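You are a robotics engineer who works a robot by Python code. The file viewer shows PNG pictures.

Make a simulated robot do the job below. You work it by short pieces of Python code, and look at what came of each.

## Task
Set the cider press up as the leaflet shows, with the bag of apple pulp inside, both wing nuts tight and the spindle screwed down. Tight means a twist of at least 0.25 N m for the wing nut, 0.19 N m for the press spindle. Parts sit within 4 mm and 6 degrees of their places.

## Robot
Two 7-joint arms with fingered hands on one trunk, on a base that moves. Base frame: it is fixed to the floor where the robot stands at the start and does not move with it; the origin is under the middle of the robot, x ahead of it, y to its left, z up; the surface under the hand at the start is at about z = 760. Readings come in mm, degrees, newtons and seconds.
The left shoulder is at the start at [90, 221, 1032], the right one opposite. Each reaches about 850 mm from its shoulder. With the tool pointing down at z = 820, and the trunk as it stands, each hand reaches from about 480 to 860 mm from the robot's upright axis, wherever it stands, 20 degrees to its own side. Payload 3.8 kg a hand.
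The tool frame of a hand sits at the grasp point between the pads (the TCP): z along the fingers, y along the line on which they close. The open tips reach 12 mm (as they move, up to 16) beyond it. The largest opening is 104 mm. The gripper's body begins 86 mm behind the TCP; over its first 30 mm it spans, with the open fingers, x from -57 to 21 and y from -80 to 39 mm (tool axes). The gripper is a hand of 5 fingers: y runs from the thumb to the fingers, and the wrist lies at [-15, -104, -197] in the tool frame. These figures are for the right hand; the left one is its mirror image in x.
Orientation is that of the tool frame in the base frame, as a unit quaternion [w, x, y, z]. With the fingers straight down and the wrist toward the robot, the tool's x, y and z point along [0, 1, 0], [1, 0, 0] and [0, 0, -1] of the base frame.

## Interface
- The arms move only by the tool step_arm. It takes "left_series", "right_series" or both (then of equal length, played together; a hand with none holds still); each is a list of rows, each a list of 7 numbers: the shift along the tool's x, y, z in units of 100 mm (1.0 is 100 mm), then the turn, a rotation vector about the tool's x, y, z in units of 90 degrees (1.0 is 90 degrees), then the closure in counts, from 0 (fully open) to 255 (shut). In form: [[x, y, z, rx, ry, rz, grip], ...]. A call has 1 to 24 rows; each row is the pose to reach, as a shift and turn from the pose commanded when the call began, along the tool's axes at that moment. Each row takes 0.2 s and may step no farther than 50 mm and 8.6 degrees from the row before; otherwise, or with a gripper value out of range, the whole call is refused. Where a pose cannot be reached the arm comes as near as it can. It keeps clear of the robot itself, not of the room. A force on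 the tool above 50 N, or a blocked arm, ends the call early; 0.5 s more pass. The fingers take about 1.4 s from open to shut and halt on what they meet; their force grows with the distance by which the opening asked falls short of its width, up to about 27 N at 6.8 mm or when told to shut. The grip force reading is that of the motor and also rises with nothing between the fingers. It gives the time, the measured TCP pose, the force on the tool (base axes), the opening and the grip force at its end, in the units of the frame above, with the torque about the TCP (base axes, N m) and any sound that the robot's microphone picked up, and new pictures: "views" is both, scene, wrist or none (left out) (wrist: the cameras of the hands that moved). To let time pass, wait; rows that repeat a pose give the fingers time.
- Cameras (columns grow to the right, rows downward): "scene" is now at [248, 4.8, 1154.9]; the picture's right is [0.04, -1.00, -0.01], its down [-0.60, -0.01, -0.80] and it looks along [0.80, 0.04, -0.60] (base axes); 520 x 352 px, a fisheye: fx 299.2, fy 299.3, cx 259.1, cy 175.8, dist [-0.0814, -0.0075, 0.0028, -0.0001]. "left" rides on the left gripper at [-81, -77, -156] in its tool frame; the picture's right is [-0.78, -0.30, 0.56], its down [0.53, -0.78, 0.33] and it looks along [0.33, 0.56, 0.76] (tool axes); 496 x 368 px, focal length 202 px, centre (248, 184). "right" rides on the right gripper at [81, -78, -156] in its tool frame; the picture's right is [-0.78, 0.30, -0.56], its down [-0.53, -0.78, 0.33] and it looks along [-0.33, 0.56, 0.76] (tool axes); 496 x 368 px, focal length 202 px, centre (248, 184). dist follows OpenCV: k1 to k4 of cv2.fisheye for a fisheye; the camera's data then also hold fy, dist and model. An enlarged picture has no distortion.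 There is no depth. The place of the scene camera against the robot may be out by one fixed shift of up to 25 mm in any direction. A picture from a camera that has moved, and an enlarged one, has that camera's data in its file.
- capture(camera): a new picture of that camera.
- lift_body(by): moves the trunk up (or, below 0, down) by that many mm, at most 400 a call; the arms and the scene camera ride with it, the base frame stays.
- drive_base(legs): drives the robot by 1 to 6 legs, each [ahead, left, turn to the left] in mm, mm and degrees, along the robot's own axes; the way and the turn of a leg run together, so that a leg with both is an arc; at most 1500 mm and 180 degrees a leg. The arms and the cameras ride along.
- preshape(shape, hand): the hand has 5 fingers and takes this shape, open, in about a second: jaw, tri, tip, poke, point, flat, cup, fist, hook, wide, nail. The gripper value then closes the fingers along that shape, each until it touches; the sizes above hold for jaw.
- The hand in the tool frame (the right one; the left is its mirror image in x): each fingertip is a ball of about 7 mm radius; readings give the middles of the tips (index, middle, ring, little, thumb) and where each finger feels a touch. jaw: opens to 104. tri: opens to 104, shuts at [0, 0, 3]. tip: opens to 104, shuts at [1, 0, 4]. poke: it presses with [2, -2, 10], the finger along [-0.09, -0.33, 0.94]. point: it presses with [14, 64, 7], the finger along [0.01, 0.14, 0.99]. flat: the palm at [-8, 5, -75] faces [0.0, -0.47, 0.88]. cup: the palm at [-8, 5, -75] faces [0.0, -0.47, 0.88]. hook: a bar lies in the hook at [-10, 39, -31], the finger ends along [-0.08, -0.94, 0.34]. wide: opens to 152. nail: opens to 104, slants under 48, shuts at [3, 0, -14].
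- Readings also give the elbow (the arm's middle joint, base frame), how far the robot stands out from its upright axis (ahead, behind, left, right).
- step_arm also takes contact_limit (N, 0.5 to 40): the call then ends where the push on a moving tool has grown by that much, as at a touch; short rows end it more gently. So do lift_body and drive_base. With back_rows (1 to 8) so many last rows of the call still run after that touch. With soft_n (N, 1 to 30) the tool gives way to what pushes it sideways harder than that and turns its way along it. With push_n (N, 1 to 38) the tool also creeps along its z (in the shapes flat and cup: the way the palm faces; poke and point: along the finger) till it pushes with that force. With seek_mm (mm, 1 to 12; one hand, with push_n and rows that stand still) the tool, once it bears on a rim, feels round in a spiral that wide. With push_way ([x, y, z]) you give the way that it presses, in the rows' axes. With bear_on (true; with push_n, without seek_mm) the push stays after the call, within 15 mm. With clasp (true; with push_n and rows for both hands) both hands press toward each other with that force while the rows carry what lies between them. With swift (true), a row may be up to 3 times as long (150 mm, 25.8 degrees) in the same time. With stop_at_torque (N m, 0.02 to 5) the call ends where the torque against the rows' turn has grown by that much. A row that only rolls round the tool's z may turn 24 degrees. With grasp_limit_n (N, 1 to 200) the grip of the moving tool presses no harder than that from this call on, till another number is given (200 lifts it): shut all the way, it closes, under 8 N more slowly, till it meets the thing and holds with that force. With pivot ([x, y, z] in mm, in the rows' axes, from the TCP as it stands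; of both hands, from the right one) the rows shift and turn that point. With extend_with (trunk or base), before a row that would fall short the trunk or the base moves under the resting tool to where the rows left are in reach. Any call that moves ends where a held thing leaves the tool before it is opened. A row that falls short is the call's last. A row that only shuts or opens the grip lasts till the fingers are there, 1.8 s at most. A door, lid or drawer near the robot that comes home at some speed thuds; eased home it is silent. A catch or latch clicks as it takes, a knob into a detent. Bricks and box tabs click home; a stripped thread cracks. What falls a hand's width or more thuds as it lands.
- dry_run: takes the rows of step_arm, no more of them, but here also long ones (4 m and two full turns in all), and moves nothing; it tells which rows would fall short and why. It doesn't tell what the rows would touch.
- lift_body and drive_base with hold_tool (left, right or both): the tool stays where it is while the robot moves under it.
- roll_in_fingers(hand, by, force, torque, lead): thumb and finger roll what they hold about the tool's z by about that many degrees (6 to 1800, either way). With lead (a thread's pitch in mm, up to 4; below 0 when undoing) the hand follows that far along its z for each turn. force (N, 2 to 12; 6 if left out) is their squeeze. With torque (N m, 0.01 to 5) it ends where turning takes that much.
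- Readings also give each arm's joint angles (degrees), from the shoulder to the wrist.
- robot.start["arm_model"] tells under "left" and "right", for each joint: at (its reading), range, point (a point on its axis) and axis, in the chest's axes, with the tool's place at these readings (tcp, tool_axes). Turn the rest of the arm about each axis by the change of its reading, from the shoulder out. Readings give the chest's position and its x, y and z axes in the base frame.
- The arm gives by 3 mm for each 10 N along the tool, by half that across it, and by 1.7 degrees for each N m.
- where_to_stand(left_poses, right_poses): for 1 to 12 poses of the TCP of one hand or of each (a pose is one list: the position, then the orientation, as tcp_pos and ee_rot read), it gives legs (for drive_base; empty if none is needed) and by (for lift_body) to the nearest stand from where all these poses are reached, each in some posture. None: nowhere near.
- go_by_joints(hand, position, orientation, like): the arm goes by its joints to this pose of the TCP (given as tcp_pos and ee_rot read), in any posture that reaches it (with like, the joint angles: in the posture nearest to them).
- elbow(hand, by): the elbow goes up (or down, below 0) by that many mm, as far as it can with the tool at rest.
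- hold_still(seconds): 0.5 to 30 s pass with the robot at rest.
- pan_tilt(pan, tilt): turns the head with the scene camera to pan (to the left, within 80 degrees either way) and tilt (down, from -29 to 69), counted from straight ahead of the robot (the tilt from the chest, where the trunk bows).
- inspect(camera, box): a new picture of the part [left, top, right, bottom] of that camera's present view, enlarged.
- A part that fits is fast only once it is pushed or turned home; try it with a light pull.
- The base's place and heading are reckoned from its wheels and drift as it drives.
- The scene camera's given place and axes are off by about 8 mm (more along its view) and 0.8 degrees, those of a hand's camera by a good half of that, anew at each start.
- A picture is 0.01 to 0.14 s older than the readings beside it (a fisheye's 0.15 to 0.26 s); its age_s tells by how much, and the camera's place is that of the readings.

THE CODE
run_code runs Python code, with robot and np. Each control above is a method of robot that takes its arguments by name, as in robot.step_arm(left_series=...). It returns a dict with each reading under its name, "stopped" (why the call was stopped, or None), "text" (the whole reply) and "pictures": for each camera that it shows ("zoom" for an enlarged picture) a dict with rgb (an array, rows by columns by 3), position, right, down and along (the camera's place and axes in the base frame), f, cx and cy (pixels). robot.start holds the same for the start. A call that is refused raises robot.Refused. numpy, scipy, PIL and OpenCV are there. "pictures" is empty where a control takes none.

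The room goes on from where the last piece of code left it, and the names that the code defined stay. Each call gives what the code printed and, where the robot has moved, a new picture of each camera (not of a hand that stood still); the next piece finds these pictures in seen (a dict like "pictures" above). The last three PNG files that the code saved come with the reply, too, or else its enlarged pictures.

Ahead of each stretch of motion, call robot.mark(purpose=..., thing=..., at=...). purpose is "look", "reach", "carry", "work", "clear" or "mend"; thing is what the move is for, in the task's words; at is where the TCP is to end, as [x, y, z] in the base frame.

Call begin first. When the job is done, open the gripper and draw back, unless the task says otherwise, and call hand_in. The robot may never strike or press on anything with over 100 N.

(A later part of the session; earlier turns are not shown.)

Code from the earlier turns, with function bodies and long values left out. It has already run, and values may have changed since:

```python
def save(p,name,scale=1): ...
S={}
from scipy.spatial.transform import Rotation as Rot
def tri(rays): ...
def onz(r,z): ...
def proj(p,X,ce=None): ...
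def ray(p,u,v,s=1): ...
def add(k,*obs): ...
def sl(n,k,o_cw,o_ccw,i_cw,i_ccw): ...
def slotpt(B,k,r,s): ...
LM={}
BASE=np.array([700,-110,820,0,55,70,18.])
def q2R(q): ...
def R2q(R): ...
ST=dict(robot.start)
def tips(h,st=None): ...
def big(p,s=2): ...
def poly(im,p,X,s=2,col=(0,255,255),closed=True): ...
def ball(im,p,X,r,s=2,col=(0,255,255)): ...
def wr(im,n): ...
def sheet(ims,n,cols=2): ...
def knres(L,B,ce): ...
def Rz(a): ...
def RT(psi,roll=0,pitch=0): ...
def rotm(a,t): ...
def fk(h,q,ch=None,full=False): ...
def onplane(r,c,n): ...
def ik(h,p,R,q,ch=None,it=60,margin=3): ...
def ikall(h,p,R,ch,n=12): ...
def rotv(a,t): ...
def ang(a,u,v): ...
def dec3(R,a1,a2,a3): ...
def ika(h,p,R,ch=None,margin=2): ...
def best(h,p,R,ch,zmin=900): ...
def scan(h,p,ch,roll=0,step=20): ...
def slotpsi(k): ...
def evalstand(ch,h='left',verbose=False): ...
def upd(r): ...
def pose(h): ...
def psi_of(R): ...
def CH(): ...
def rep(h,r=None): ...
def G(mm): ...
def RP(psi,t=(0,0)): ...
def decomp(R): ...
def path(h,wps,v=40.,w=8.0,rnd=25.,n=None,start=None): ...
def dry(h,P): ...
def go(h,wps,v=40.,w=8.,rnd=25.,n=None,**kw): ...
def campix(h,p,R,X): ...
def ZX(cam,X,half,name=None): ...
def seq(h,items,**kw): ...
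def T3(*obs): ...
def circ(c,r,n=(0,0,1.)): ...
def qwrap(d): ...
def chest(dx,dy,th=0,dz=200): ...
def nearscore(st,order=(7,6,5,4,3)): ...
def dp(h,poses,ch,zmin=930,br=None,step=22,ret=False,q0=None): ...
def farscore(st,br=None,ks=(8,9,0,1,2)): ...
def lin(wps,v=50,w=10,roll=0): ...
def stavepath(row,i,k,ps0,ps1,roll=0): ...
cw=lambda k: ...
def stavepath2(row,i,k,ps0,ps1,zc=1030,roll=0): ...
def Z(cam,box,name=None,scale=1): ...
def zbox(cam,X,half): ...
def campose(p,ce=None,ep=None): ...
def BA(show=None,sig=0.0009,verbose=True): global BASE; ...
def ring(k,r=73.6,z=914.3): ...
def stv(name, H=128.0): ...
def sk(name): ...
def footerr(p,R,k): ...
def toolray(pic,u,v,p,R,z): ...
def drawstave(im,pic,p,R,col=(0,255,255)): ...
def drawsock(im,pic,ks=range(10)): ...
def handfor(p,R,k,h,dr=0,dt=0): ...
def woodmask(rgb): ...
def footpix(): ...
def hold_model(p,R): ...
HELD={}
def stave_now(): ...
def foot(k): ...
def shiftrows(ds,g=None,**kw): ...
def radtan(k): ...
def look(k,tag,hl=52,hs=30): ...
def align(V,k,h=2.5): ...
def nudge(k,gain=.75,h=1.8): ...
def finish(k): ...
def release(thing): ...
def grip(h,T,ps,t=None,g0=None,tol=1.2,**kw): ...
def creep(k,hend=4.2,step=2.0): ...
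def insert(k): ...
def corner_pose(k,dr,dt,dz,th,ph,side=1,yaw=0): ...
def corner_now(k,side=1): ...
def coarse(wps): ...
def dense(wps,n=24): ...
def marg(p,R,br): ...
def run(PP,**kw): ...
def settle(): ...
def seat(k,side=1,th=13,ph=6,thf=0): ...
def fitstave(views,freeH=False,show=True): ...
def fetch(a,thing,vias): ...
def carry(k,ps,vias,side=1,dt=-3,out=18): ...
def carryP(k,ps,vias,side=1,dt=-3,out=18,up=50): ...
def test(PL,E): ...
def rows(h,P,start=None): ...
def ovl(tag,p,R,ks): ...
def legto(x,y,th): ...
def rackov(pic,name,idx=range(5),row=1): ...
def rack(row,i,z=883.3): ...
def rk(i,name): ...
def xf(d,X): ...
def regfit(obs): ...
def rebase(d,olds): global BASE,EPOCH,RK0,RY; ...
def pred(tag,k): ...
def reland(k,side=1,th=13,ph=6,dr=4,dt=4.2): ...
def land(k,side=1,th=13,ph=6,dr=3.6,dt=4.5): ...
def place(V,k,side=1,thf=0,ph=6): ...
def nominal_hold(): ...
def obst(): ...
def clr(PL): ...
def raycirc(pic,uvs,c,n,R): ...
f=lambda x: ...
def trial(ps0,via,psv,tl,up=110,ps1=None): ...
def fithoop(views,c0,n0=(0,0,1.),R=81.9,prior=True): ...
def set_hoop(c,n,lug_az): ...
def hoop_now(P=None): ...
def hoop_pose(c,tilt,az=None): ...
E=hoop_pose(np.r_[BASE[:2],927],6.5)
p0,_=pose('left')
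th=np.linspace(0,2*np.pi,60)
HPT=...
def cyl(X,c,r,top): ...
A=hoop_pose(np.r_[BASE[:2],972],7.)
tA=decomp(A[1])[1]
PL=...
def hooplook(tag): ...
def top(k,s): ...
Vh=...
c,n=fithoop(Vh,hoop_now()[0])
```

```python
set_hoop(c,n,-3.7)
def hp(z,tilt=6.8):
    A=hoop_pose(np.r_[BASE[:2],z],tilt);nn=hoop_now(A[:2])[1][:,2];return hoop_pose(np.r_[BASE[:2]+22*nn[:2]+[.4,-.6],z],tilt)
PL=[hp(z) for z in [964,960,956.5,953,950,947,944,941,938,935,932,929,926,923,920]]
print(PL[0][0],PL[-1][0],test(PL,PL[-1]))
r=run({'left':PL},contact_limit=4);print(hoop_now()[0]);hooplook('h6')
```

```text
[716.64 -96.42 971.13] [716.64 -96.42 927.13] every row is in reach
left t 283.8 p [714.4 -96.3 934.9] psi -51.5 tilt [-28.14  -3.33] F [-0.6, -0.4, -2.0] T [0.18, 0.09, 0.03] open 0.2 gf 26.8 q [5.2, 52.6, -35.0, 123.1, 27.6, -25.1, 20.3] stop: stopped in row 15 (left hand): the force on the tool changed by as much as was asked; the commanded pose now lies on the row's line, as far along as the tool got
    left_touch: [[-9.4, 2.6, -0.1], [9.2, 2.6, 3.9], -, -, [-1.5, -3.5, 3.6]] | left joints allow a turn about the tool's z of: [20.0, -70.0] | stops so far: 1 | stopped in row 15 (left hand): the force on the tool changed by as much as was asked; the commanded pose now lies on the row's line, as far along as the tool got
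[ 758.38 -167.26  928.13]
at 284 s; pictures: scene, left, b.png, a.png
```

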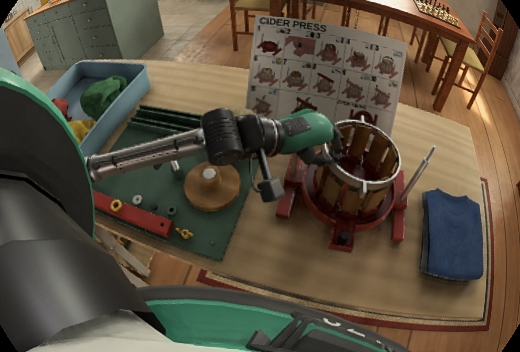

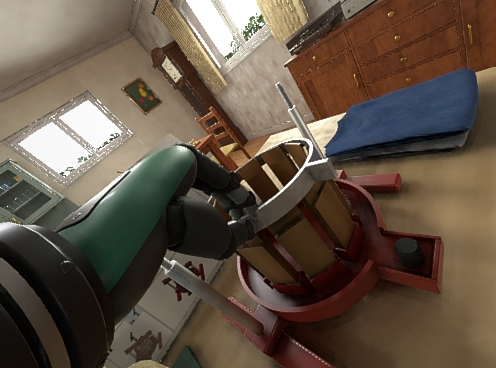

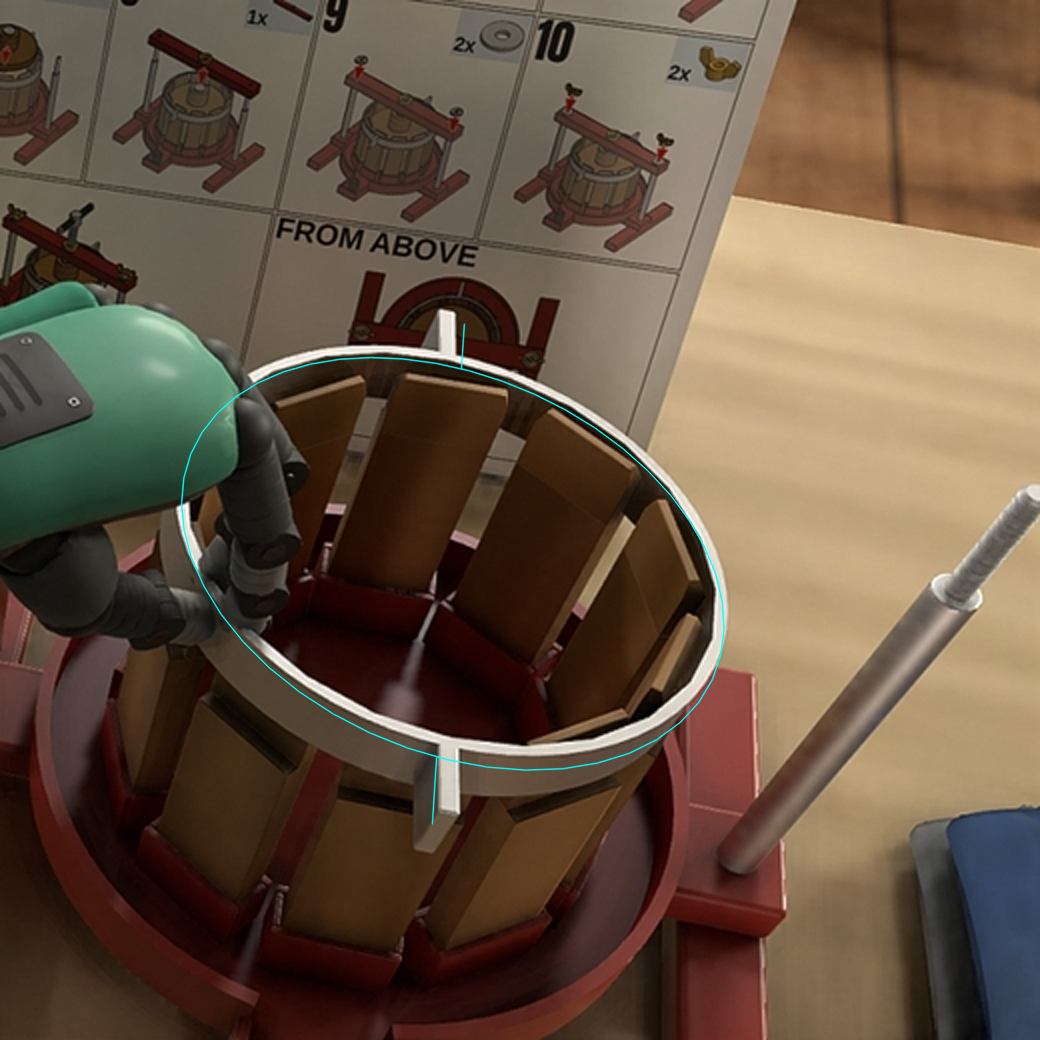

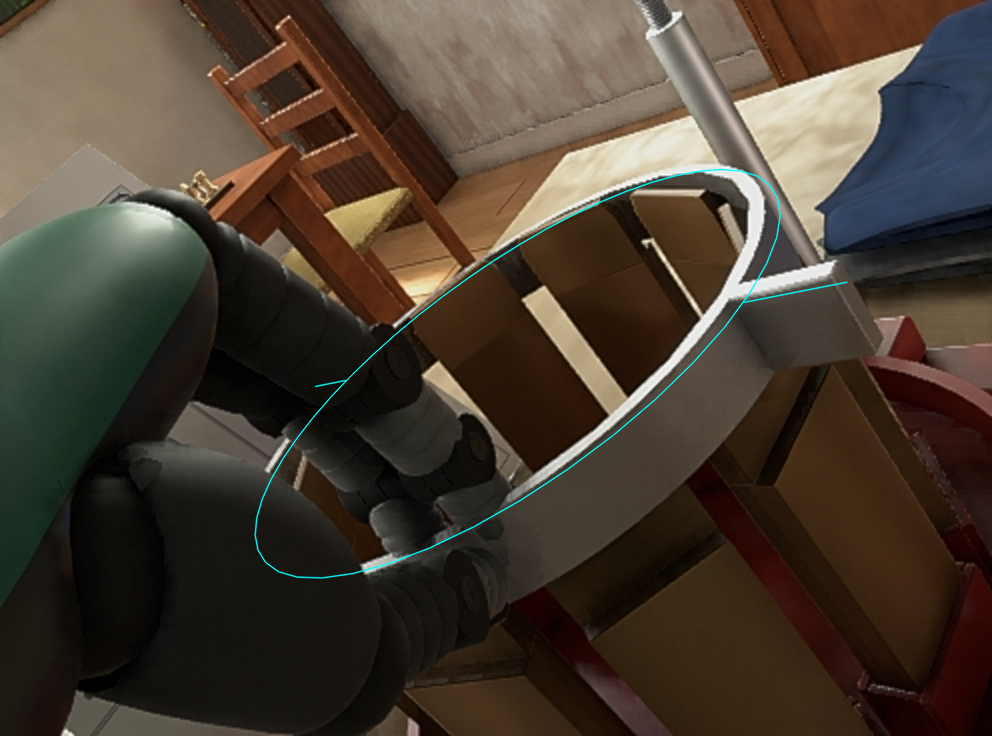

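```python
Vh=[(S['h6s'],[(255,378),(290,360),(340,350),(400,349),(447,356),(520,379),(590,416),(650,465),(695,525),(720,585),(720,640),(700,685),(660,720),(600,741),(530,750),(450,742),(380,722),(310,686),(250,637),(185,510)],None),
    (S['h6l'],[(400,325),(500,254),(590,203),(660,177),(710,168),(742,180),(757,215),(750,255),(730,300),(680,355),(600,425),(520,492),(368,570),(270,468)],None)]
c,n=fithoop(Vh,hoop_now()[0])
for pic,uv in [(S['h6s'],(450,811)),(S['h6s'],(447,312)),(S['h6l'],(835,266))]:
    o_,d_=ray(pic,*uv,2);X=o_+d_*((c-o_)@n)/(d_@n);print(X,np.linalg.norm(X-c),np.degrees(np.arctan2(*(X-c)[1::-1])))
print(np.degrees(BASE[3]),tips('left'))
```

```text
hoop top centre [ 762.03 -165.14  928.9 ] n [ 0.07 -0.09  0.99] tilt 6.606072894946086 rms 0.8813321407191071 in tool c [-2.93 70.82 44.94] n [-0.05  0.57 -0.82] TCP below top 3.631143193837718
[ 657.84 -167.55  936.46] 104.49138392223713 -178.67172644059485
[ 867.99 -165.32  920.99] 106.25446859966229 -0.09946905948424126
[ 656.38 -166.82  936.63] 105.94691715103814 -179.0866177704443
-2.02145266813509 [[ 711.3  -106.71  934.51]
 [ 725.27  -97.58  933.31]
 [ 716.42  -52.17  989.9 ]
 [ 722.67  -41.1   992.46]
 [ 711.03  -92.58  929.85]]
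at 284 s; pictures: none, as the robot has not moved
```

```python
p0,Rh=pose('left');ps,t=decomp(Rh);C=np.r_[BASE[:2],0]
PL=[(C+Rz(a)@(p0-C),Rz(a)@Rh,255.,ps+a) for a in(-1.1,-2.2)]
r=run({'left':PL},contact_limit=4)
robot.mark(purpose='clear',thing='hoop',at=[float(x) for x in p0+[0,0,60]])
r=shiftrows([[0,0,0]],g=G(18));settle()
S['h7s']=ZX('scene',np.r_[BASE[:2],900],62,'b.png');S['h7l']=ZX('left',np.r_[BASE[:2],905],105,'a.png')
```

```text
left t 285.2 p [717.5 -94.9 935.2] psi -53.1 tilt [-28.34  -3.59] F [0.9, 0.2, -2.7] T [0.16, 0.12, 0.01] open 0.2 gf 27.1 q [8.2, 55.0, -37.5, 121.9, 32.1, -22.6, 18.3] stop: None
    left_touch: [[-10.5, 3.4, -0.4], [8.5, 3.8, 1.4], -, -, [-1.0, -2.9, 5.0]] | left joints allow a turn about the tool's z of: [10.0, -70.0] | stops so far: 1
left t 286.8 p [718.  -95.  933.9] psi -53.4 tilt [-28.19  -3.59] F [0.5, 0.2, 0.0] T [0.04, 0.0, 0.03] open 17.2 gf 0.1 q [8.7, 55.1, -38.0, 121.7, 32.6, -22.5, 18.0] stop: None
    left_mean force: [0.09, 0.17, -0.65] | right_mean force: [-0.08, -0.06, -0.07] | left joints allow a turn about the tool's z of: [10.0, -70.0] | stops so far: 1
at 287 s; pictures: scene, left, b.png, a.png
```

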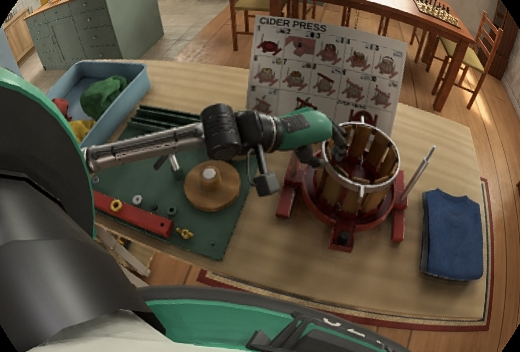

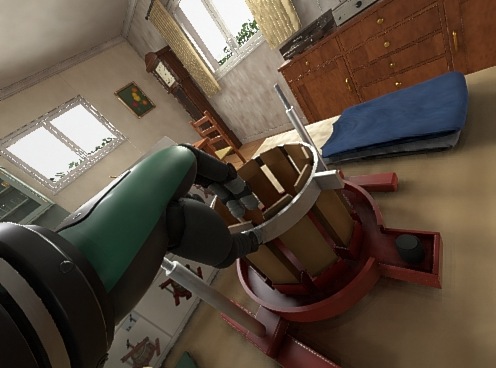

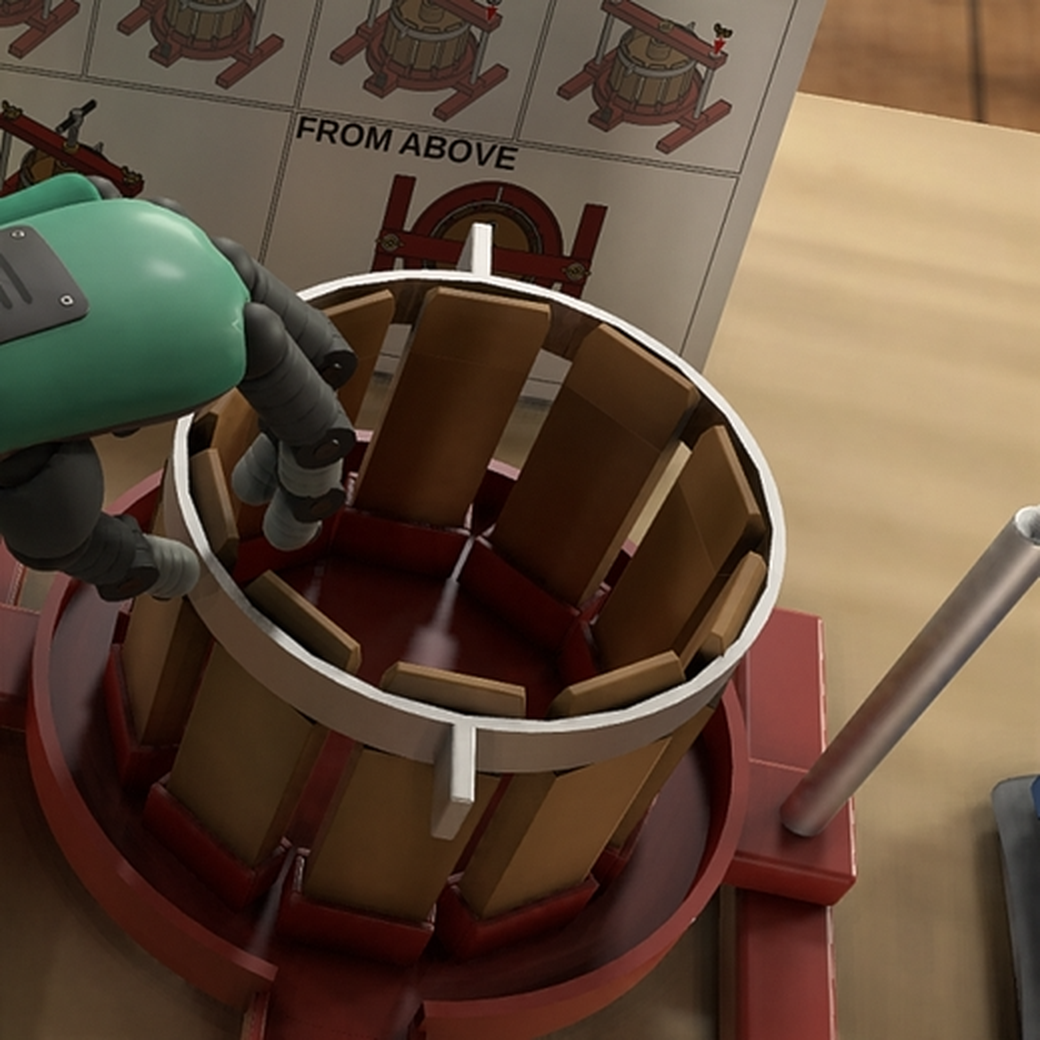

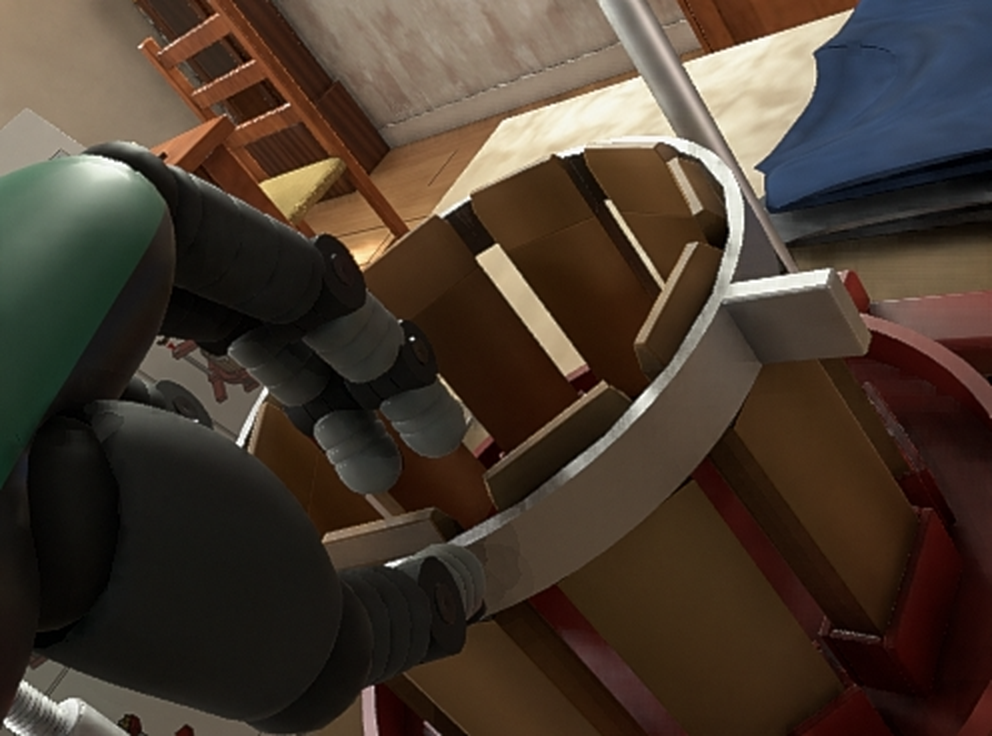

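```python
Vh=[(S['h7s'],[(303,296),(340,283),(400,274),(482,279),(560,299),(630,332),(690,375),(740,432),(770,495),(778,560),(760,620),(725,667),(670,700),(600,721),(530,728),(463,721),(400,705),(330,672),(260,622),(210,560),(183,500),(181,440)],None),
    (S['h7l'],[(560,156),(620,143),(680,146),(718,172),(735,215),(728,270),(706,320),(660,385),(600,445),(530,500),(465,538),(242,440)],None)]
c,n=fithoop(Vh,np.r_[BASE[:2],920],prior=False)
for pic,uv in [(S['h7s'],(461,799)),(S['h7s'],(483,225)),(S['h7l'],(832,275))]:
    o_,d_=ray(pic,*uv,2);X=o_+d_*((c-o_)@n)/(d_@n);print(X,np.linalg.norm(X-c),np.degrees(np.arctan2(*(X-c)[1::-1])))
save(S['bag'],'a.png',2);save(S['lmat'],'b.png',2);save(S['A_s2'],'c.png',2)
```

```text
hoop top centre [ 765.27 -165.9   918.08] n [ 0.01 -0.01  1.  ] tilt 0.4711897551553109 rms 0.4578710878973733 in tool c [-0.92 67.42 54.39] n [-0.06  0.48 -0.88] TCP below top -15.226494180815125
[ 658.99 -165.97  918.69] 106.28169705064323 -179.9658865225109
[ 869.74 -165.9   917.49] 104.47565513301447 0.0024272255235010505
[ 658.56 -167.19  918.68] 106.71214500854471 -179.30828653657747
at 287 s; pictures: a.png, b.png, c.png
```

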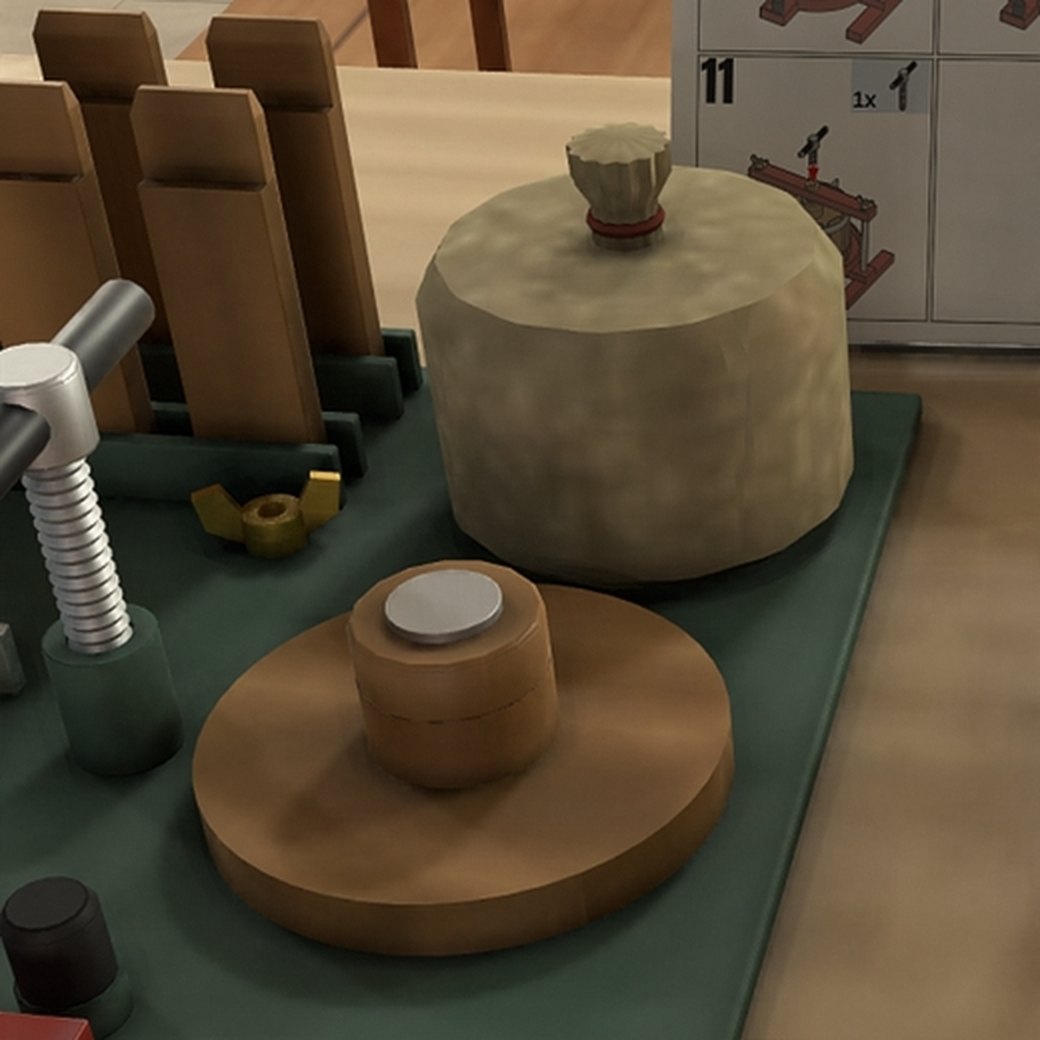

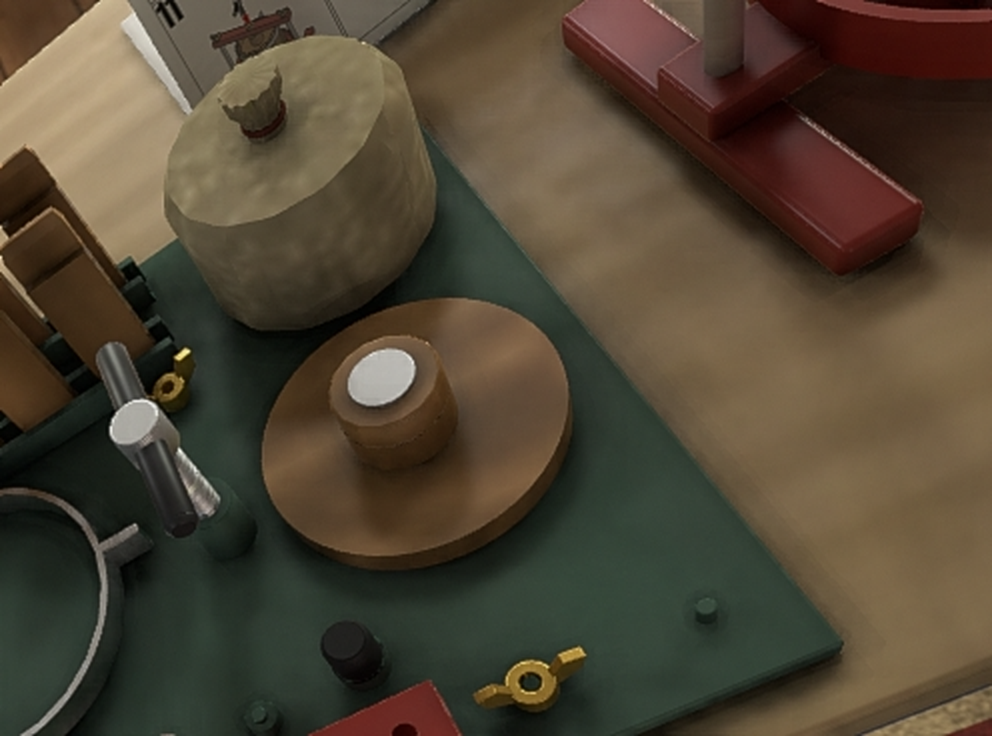

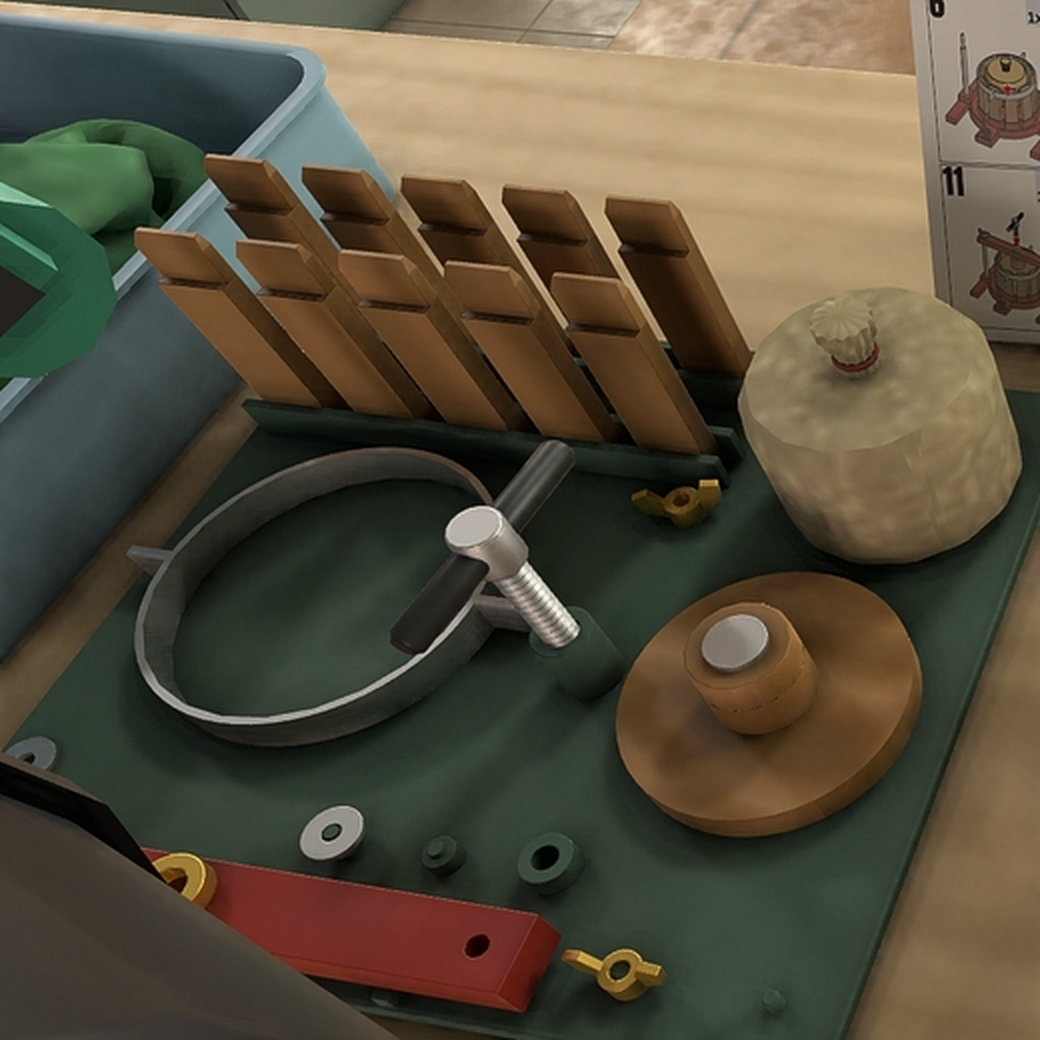

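```python
def ringov(pic,name,hc=None):
    im=big(pic)
    for k in range(10): poly(im,pic,[top(k,1),top(k,-1)],closed=False,col=(255,0,0))
    for k in(3,4,5,6,7): poly(im,pic,[sk(str(k)+'o+'),sk(str(k)+'o-')],closed=False,col=(0,255,0))
    poly(im,pic,circ(np.r_[BASE[:2],918.5],81.9));wr(im,name)
ringov(S['h7s'],'b.png');ringov(S['h7l'],'a.png')
S['h7r']=ZX('right',np.r_[BASE[:2],890],42);ringov(S['h7r'],'c.png')
```

```text
at 287 s; pictures: b.png, a.png, c.png
```

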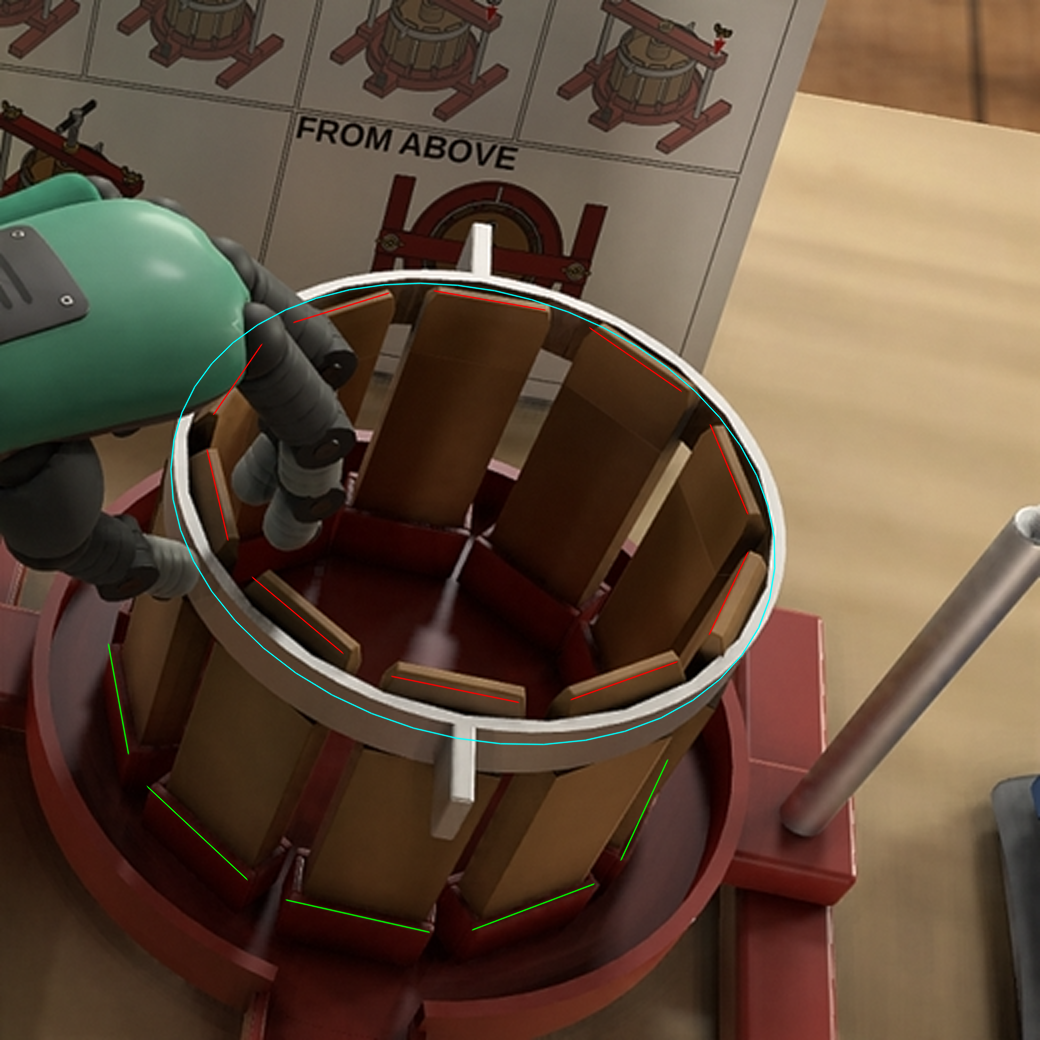

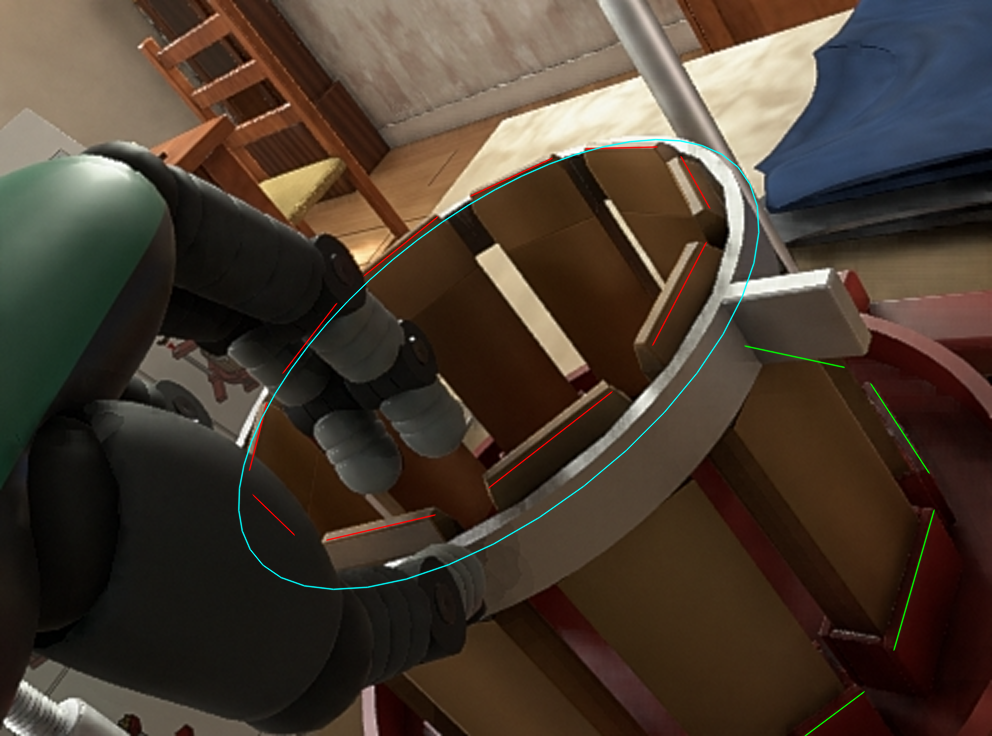

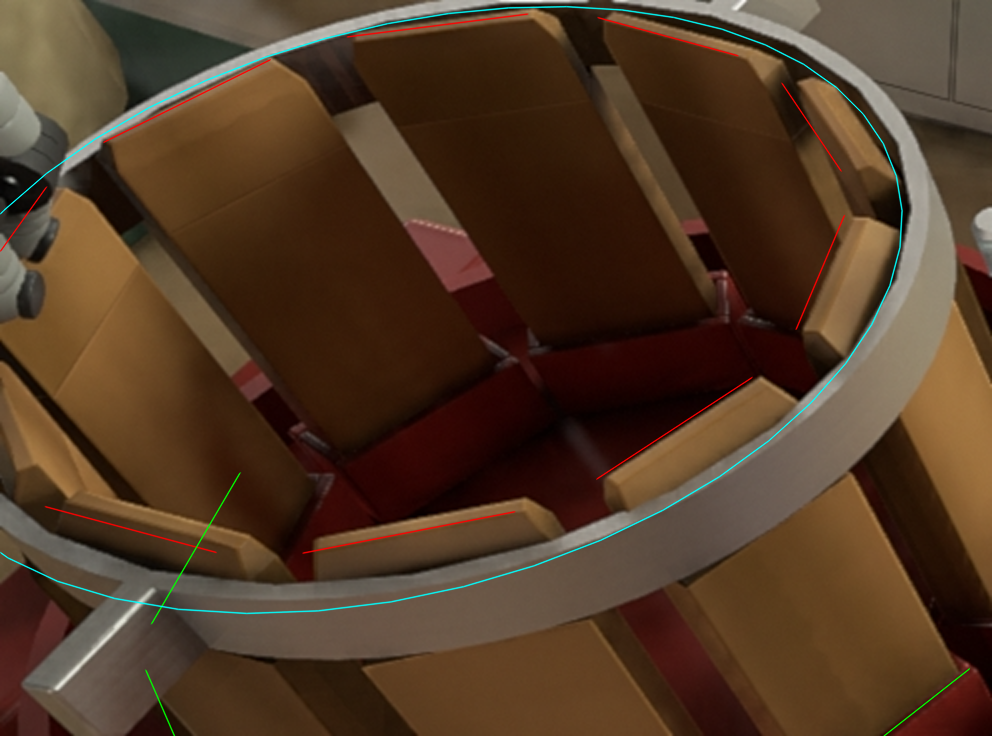

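```python
hc=np.array([764.6,-165.2,0]);u=np.array([np.cos(np.radians(-16)),np.sin(np.radians(-16)),0])
Tout=hc+u*(89.95+5-27.0)+[0,0,913.5]
p0,Rh=pose('left');ps,t=decomp(Rh)
PL=path('left',[(p0+[3,-5,38],None,(-22,-2)),(Tout+[-8,0,45],-18,(0,0),G(40)),(Tout,-16,(0,0))],v=36,rnd=18)
t_=test(PL,PL[-1]);print(len(PL),t_,Tout)
if 'every row' in t_:
    robot.mark(purpose='mend',thing='hoop',at=[float(x) for x in Tout])
    r=run({'left':PL});tp=tips('left');print(tp,np.hypot(*(tp-hc)[:2,:2].T))
    S['h8l']=ZX('left',np.r_[BASE[:2],915]+[45,0,0],110);ringov(S['h8l'],'a.png')
```

```text
9 every row is in reach [ 829.92 -183.93  913.5 ]
left t 289.5 p [ 828.  -182.4  914.3] psi -16.1 tilt [-0.12  0.34] F [0.4, 0.1, 0.5] T [0.01, 0.01, 0.0] open 38.8 gf 0.2 q [39.3, 12.9, -45.8, 86.3, 9.6, -76.9, 43.6] stop: None
    left joints allow a turn about the tool's z of: [110.0, -90.0] | stops so far: 1
[[ 851.46 -198.51  910.2 ]
 [ 856.63 -181.69  911.11]
 [ 827.24 -156.51  971.03]
 [ 830.68 -144.53  977.11]
 [ 800.64 -174.07  911.55]] [93.03 93.49]
at 290 s; pictures: scene, left, a.png
```

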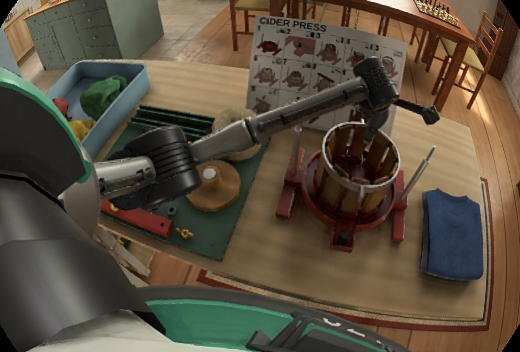

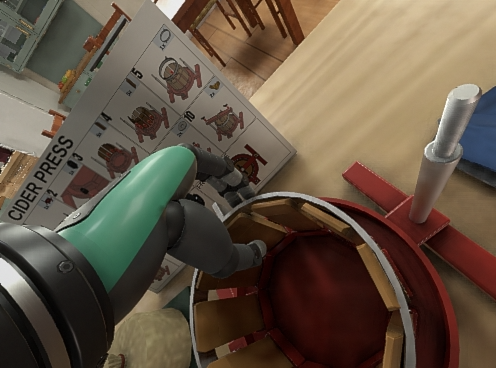

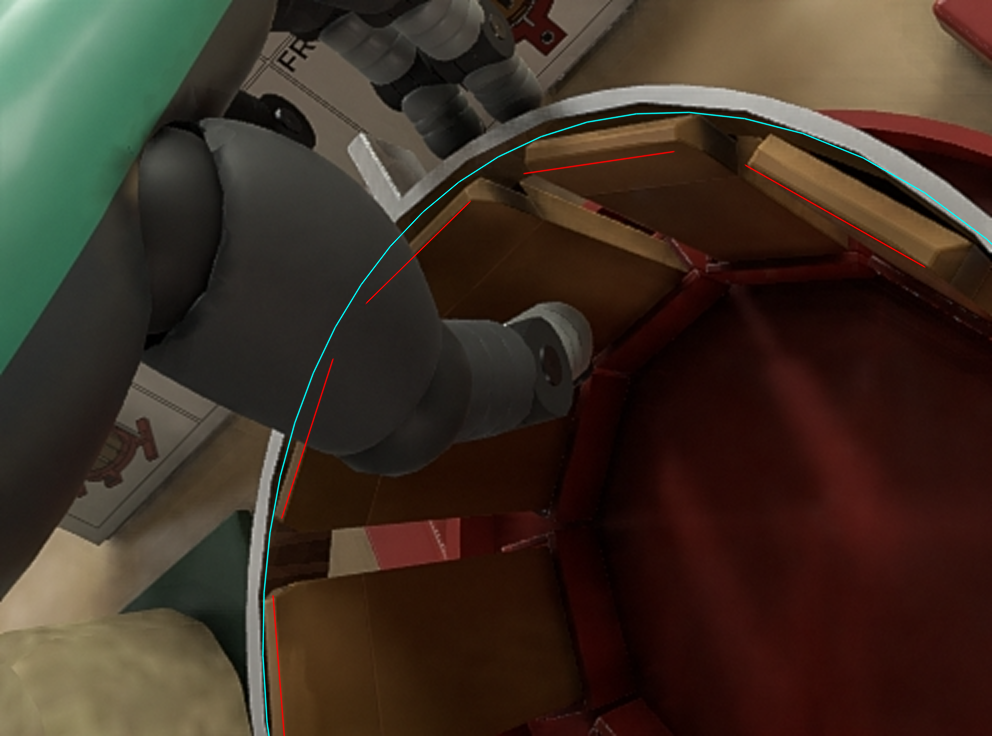

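```python
robot.mark(purpose='mend',thing='hoop',at=[819.8,-181.3,916.5])
r=shiftrows([(-2.8,.4,0),(-4.6,.6,.8),(-6.4,.85,1.7),(-8.2,1.1,2.3)],contact_limit=6);settle();tp=tips('left');print(tp[:2],np.hypot(*(tp-BASE[:3])[:2,:2].T))
S['h9l']=ZX('left',np.r_[BASE[:2],915]+[45,0,0],110);ringov(S['h9l'],'a.png')
S['h9s']=ZX('scene',np.r_[BASE[:2],900],62);ringov(S['h9s'],'b.png')
```

```text
left t 290.7 p [ 822.3 -181.8  916.2] psi -16.1 tilt [-0.23  0.11] F [-0.8, -0.2, 0.4] T [0.04, 0.02, -0.01] open 38.8 gf 0.1 q [38.8, 13.2, -45.9, 87.8, 9.3, -77.8, 43.9] stop: None
    left joints allow a turn about the tool's z of: [110.0, -90.0] | stops so far: 1
[[ 845.86 -197.72  911.85]
 [ 851.03 -180.9   912.74]] [92.95 93.4 ]
at 291 s; pictures: scene, left, a.png, b.png
```

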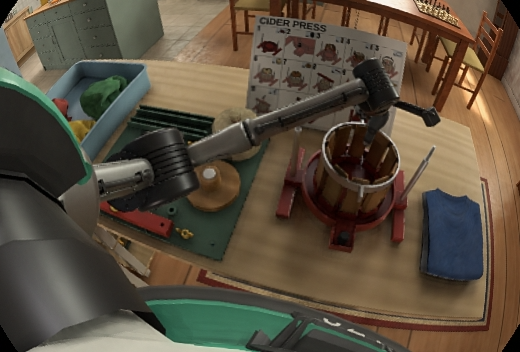

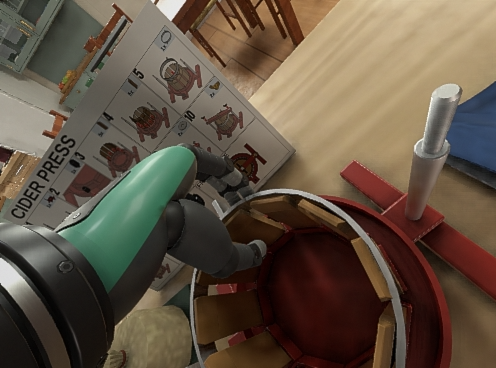

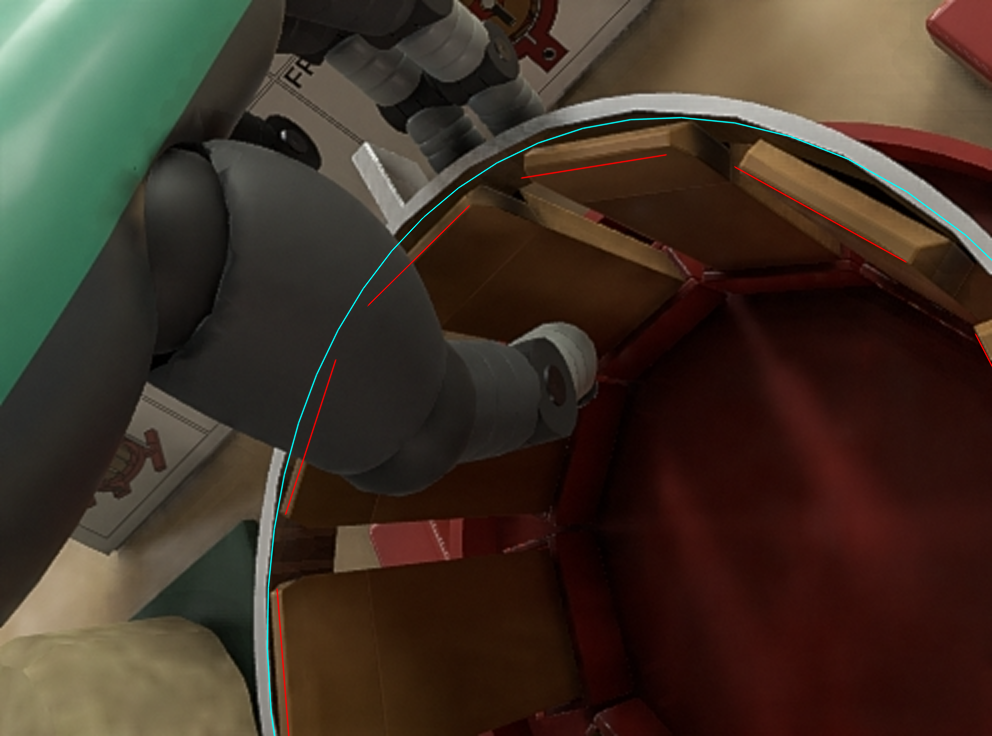

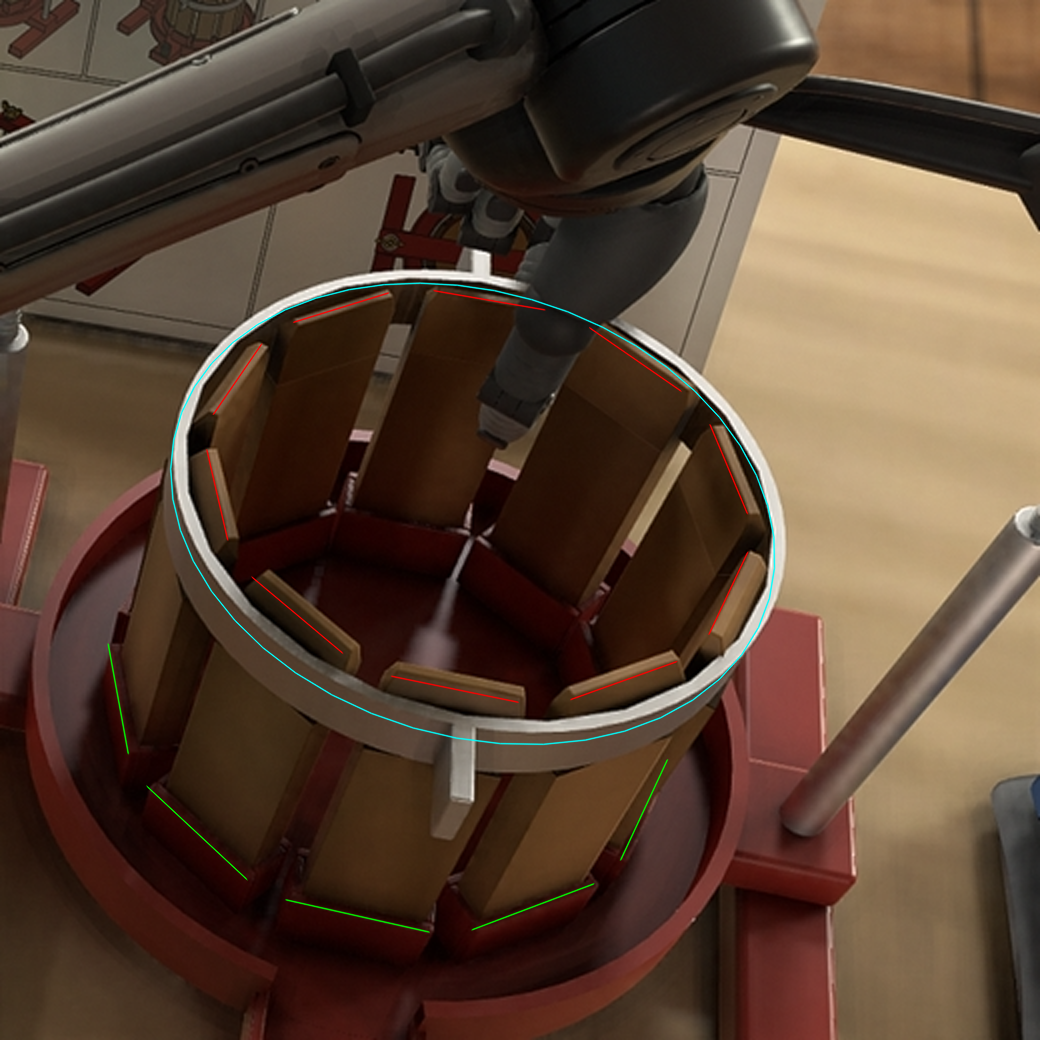

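```python
S['h9m']=Z('left',[180,180,430,368]);im=big(S['h9m'])
for k in range(10): poly(im,S['h9m'],[sk(str(k)+'i+'),sk(str(k)+'i-')],closed=False,col=(0,255,0))
poly(im,S['h9m'],circ(np.r_[BASE[:2],918.5],81.9));wr(im,'a.png');save(S['h9m'],'b.png',2);print(ST['text'])
```

```text
time_s: 291.2
left_tcp_pos: [822.4, -181.6, 915.9]
left_ee_rot: [0.0, 0.799, 0.601, 0.003]
left_force: [0.0, -0.6, 0.5]
left_mean force: [0.26, 0.03, -0.17]
left_ft_torque: [0.01, 0.02, -0.01]
left_opening: 38.8
left_grip_force: 0.1
left_shape: tri
left_fingertips: [[-9.0, 27.0, 4.1], [8.6, 27.3, 3.3], [25.0, -7.8, -56.6], [37.5, -7.8, -62.6], [0.4, -28.6, 2.7]]
left_joint angles: [38.8, 13.2, -45.9, 87.8, 9.4, -77.8, 43.9]
left_elbow: [550.8, 133.4, 1050.5]
right_tcp_pos: [583.9, -561.2, 1193.6]
right_ee_rot: [-0.107, 0.719, 0.652, 0.216]
right_force: [0.6, -0.3, 0.4]
right_mean force: [-0.04, -0.19, 0.26]
right_ft_torque: [0.0, -0.01, 0.02]
right_opening: 0.1
right_grip_force: 0.1
right_shape: poke
right_fingertips: [[2.4, 0.3, 2.9], [-8.9, -3.7, -47.2], [-25.2, -7.0, -56.7], [-37.2, -8.4, -62.1], [6.1, -3.6, -41.6]]
right_joint angles: [170.0, 110.0, -139.8, 106.5, -78.3, 75.8, -172.5]
right_elbow: [174.0, -562.0, 1186.6]
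trunk travel left (down, up): [-344.0, 112.0]
robot x, y, heading: [277.7, -67.9, -15.1]
stands out: [617.0, 365.0, 355.0, 563.0]
chest position: [260.7, -65.8, 1273.1]
chest axes: [[0.9649, -0.2604, -0.0349], [0.2605, 0.9655, 0.0001], [0.0336, -0.0092, 0.9994]]
head pan, tilt: [27.9, 54.0]
stops so far: 1
at 291 s; pictures: a.png, b.png
```

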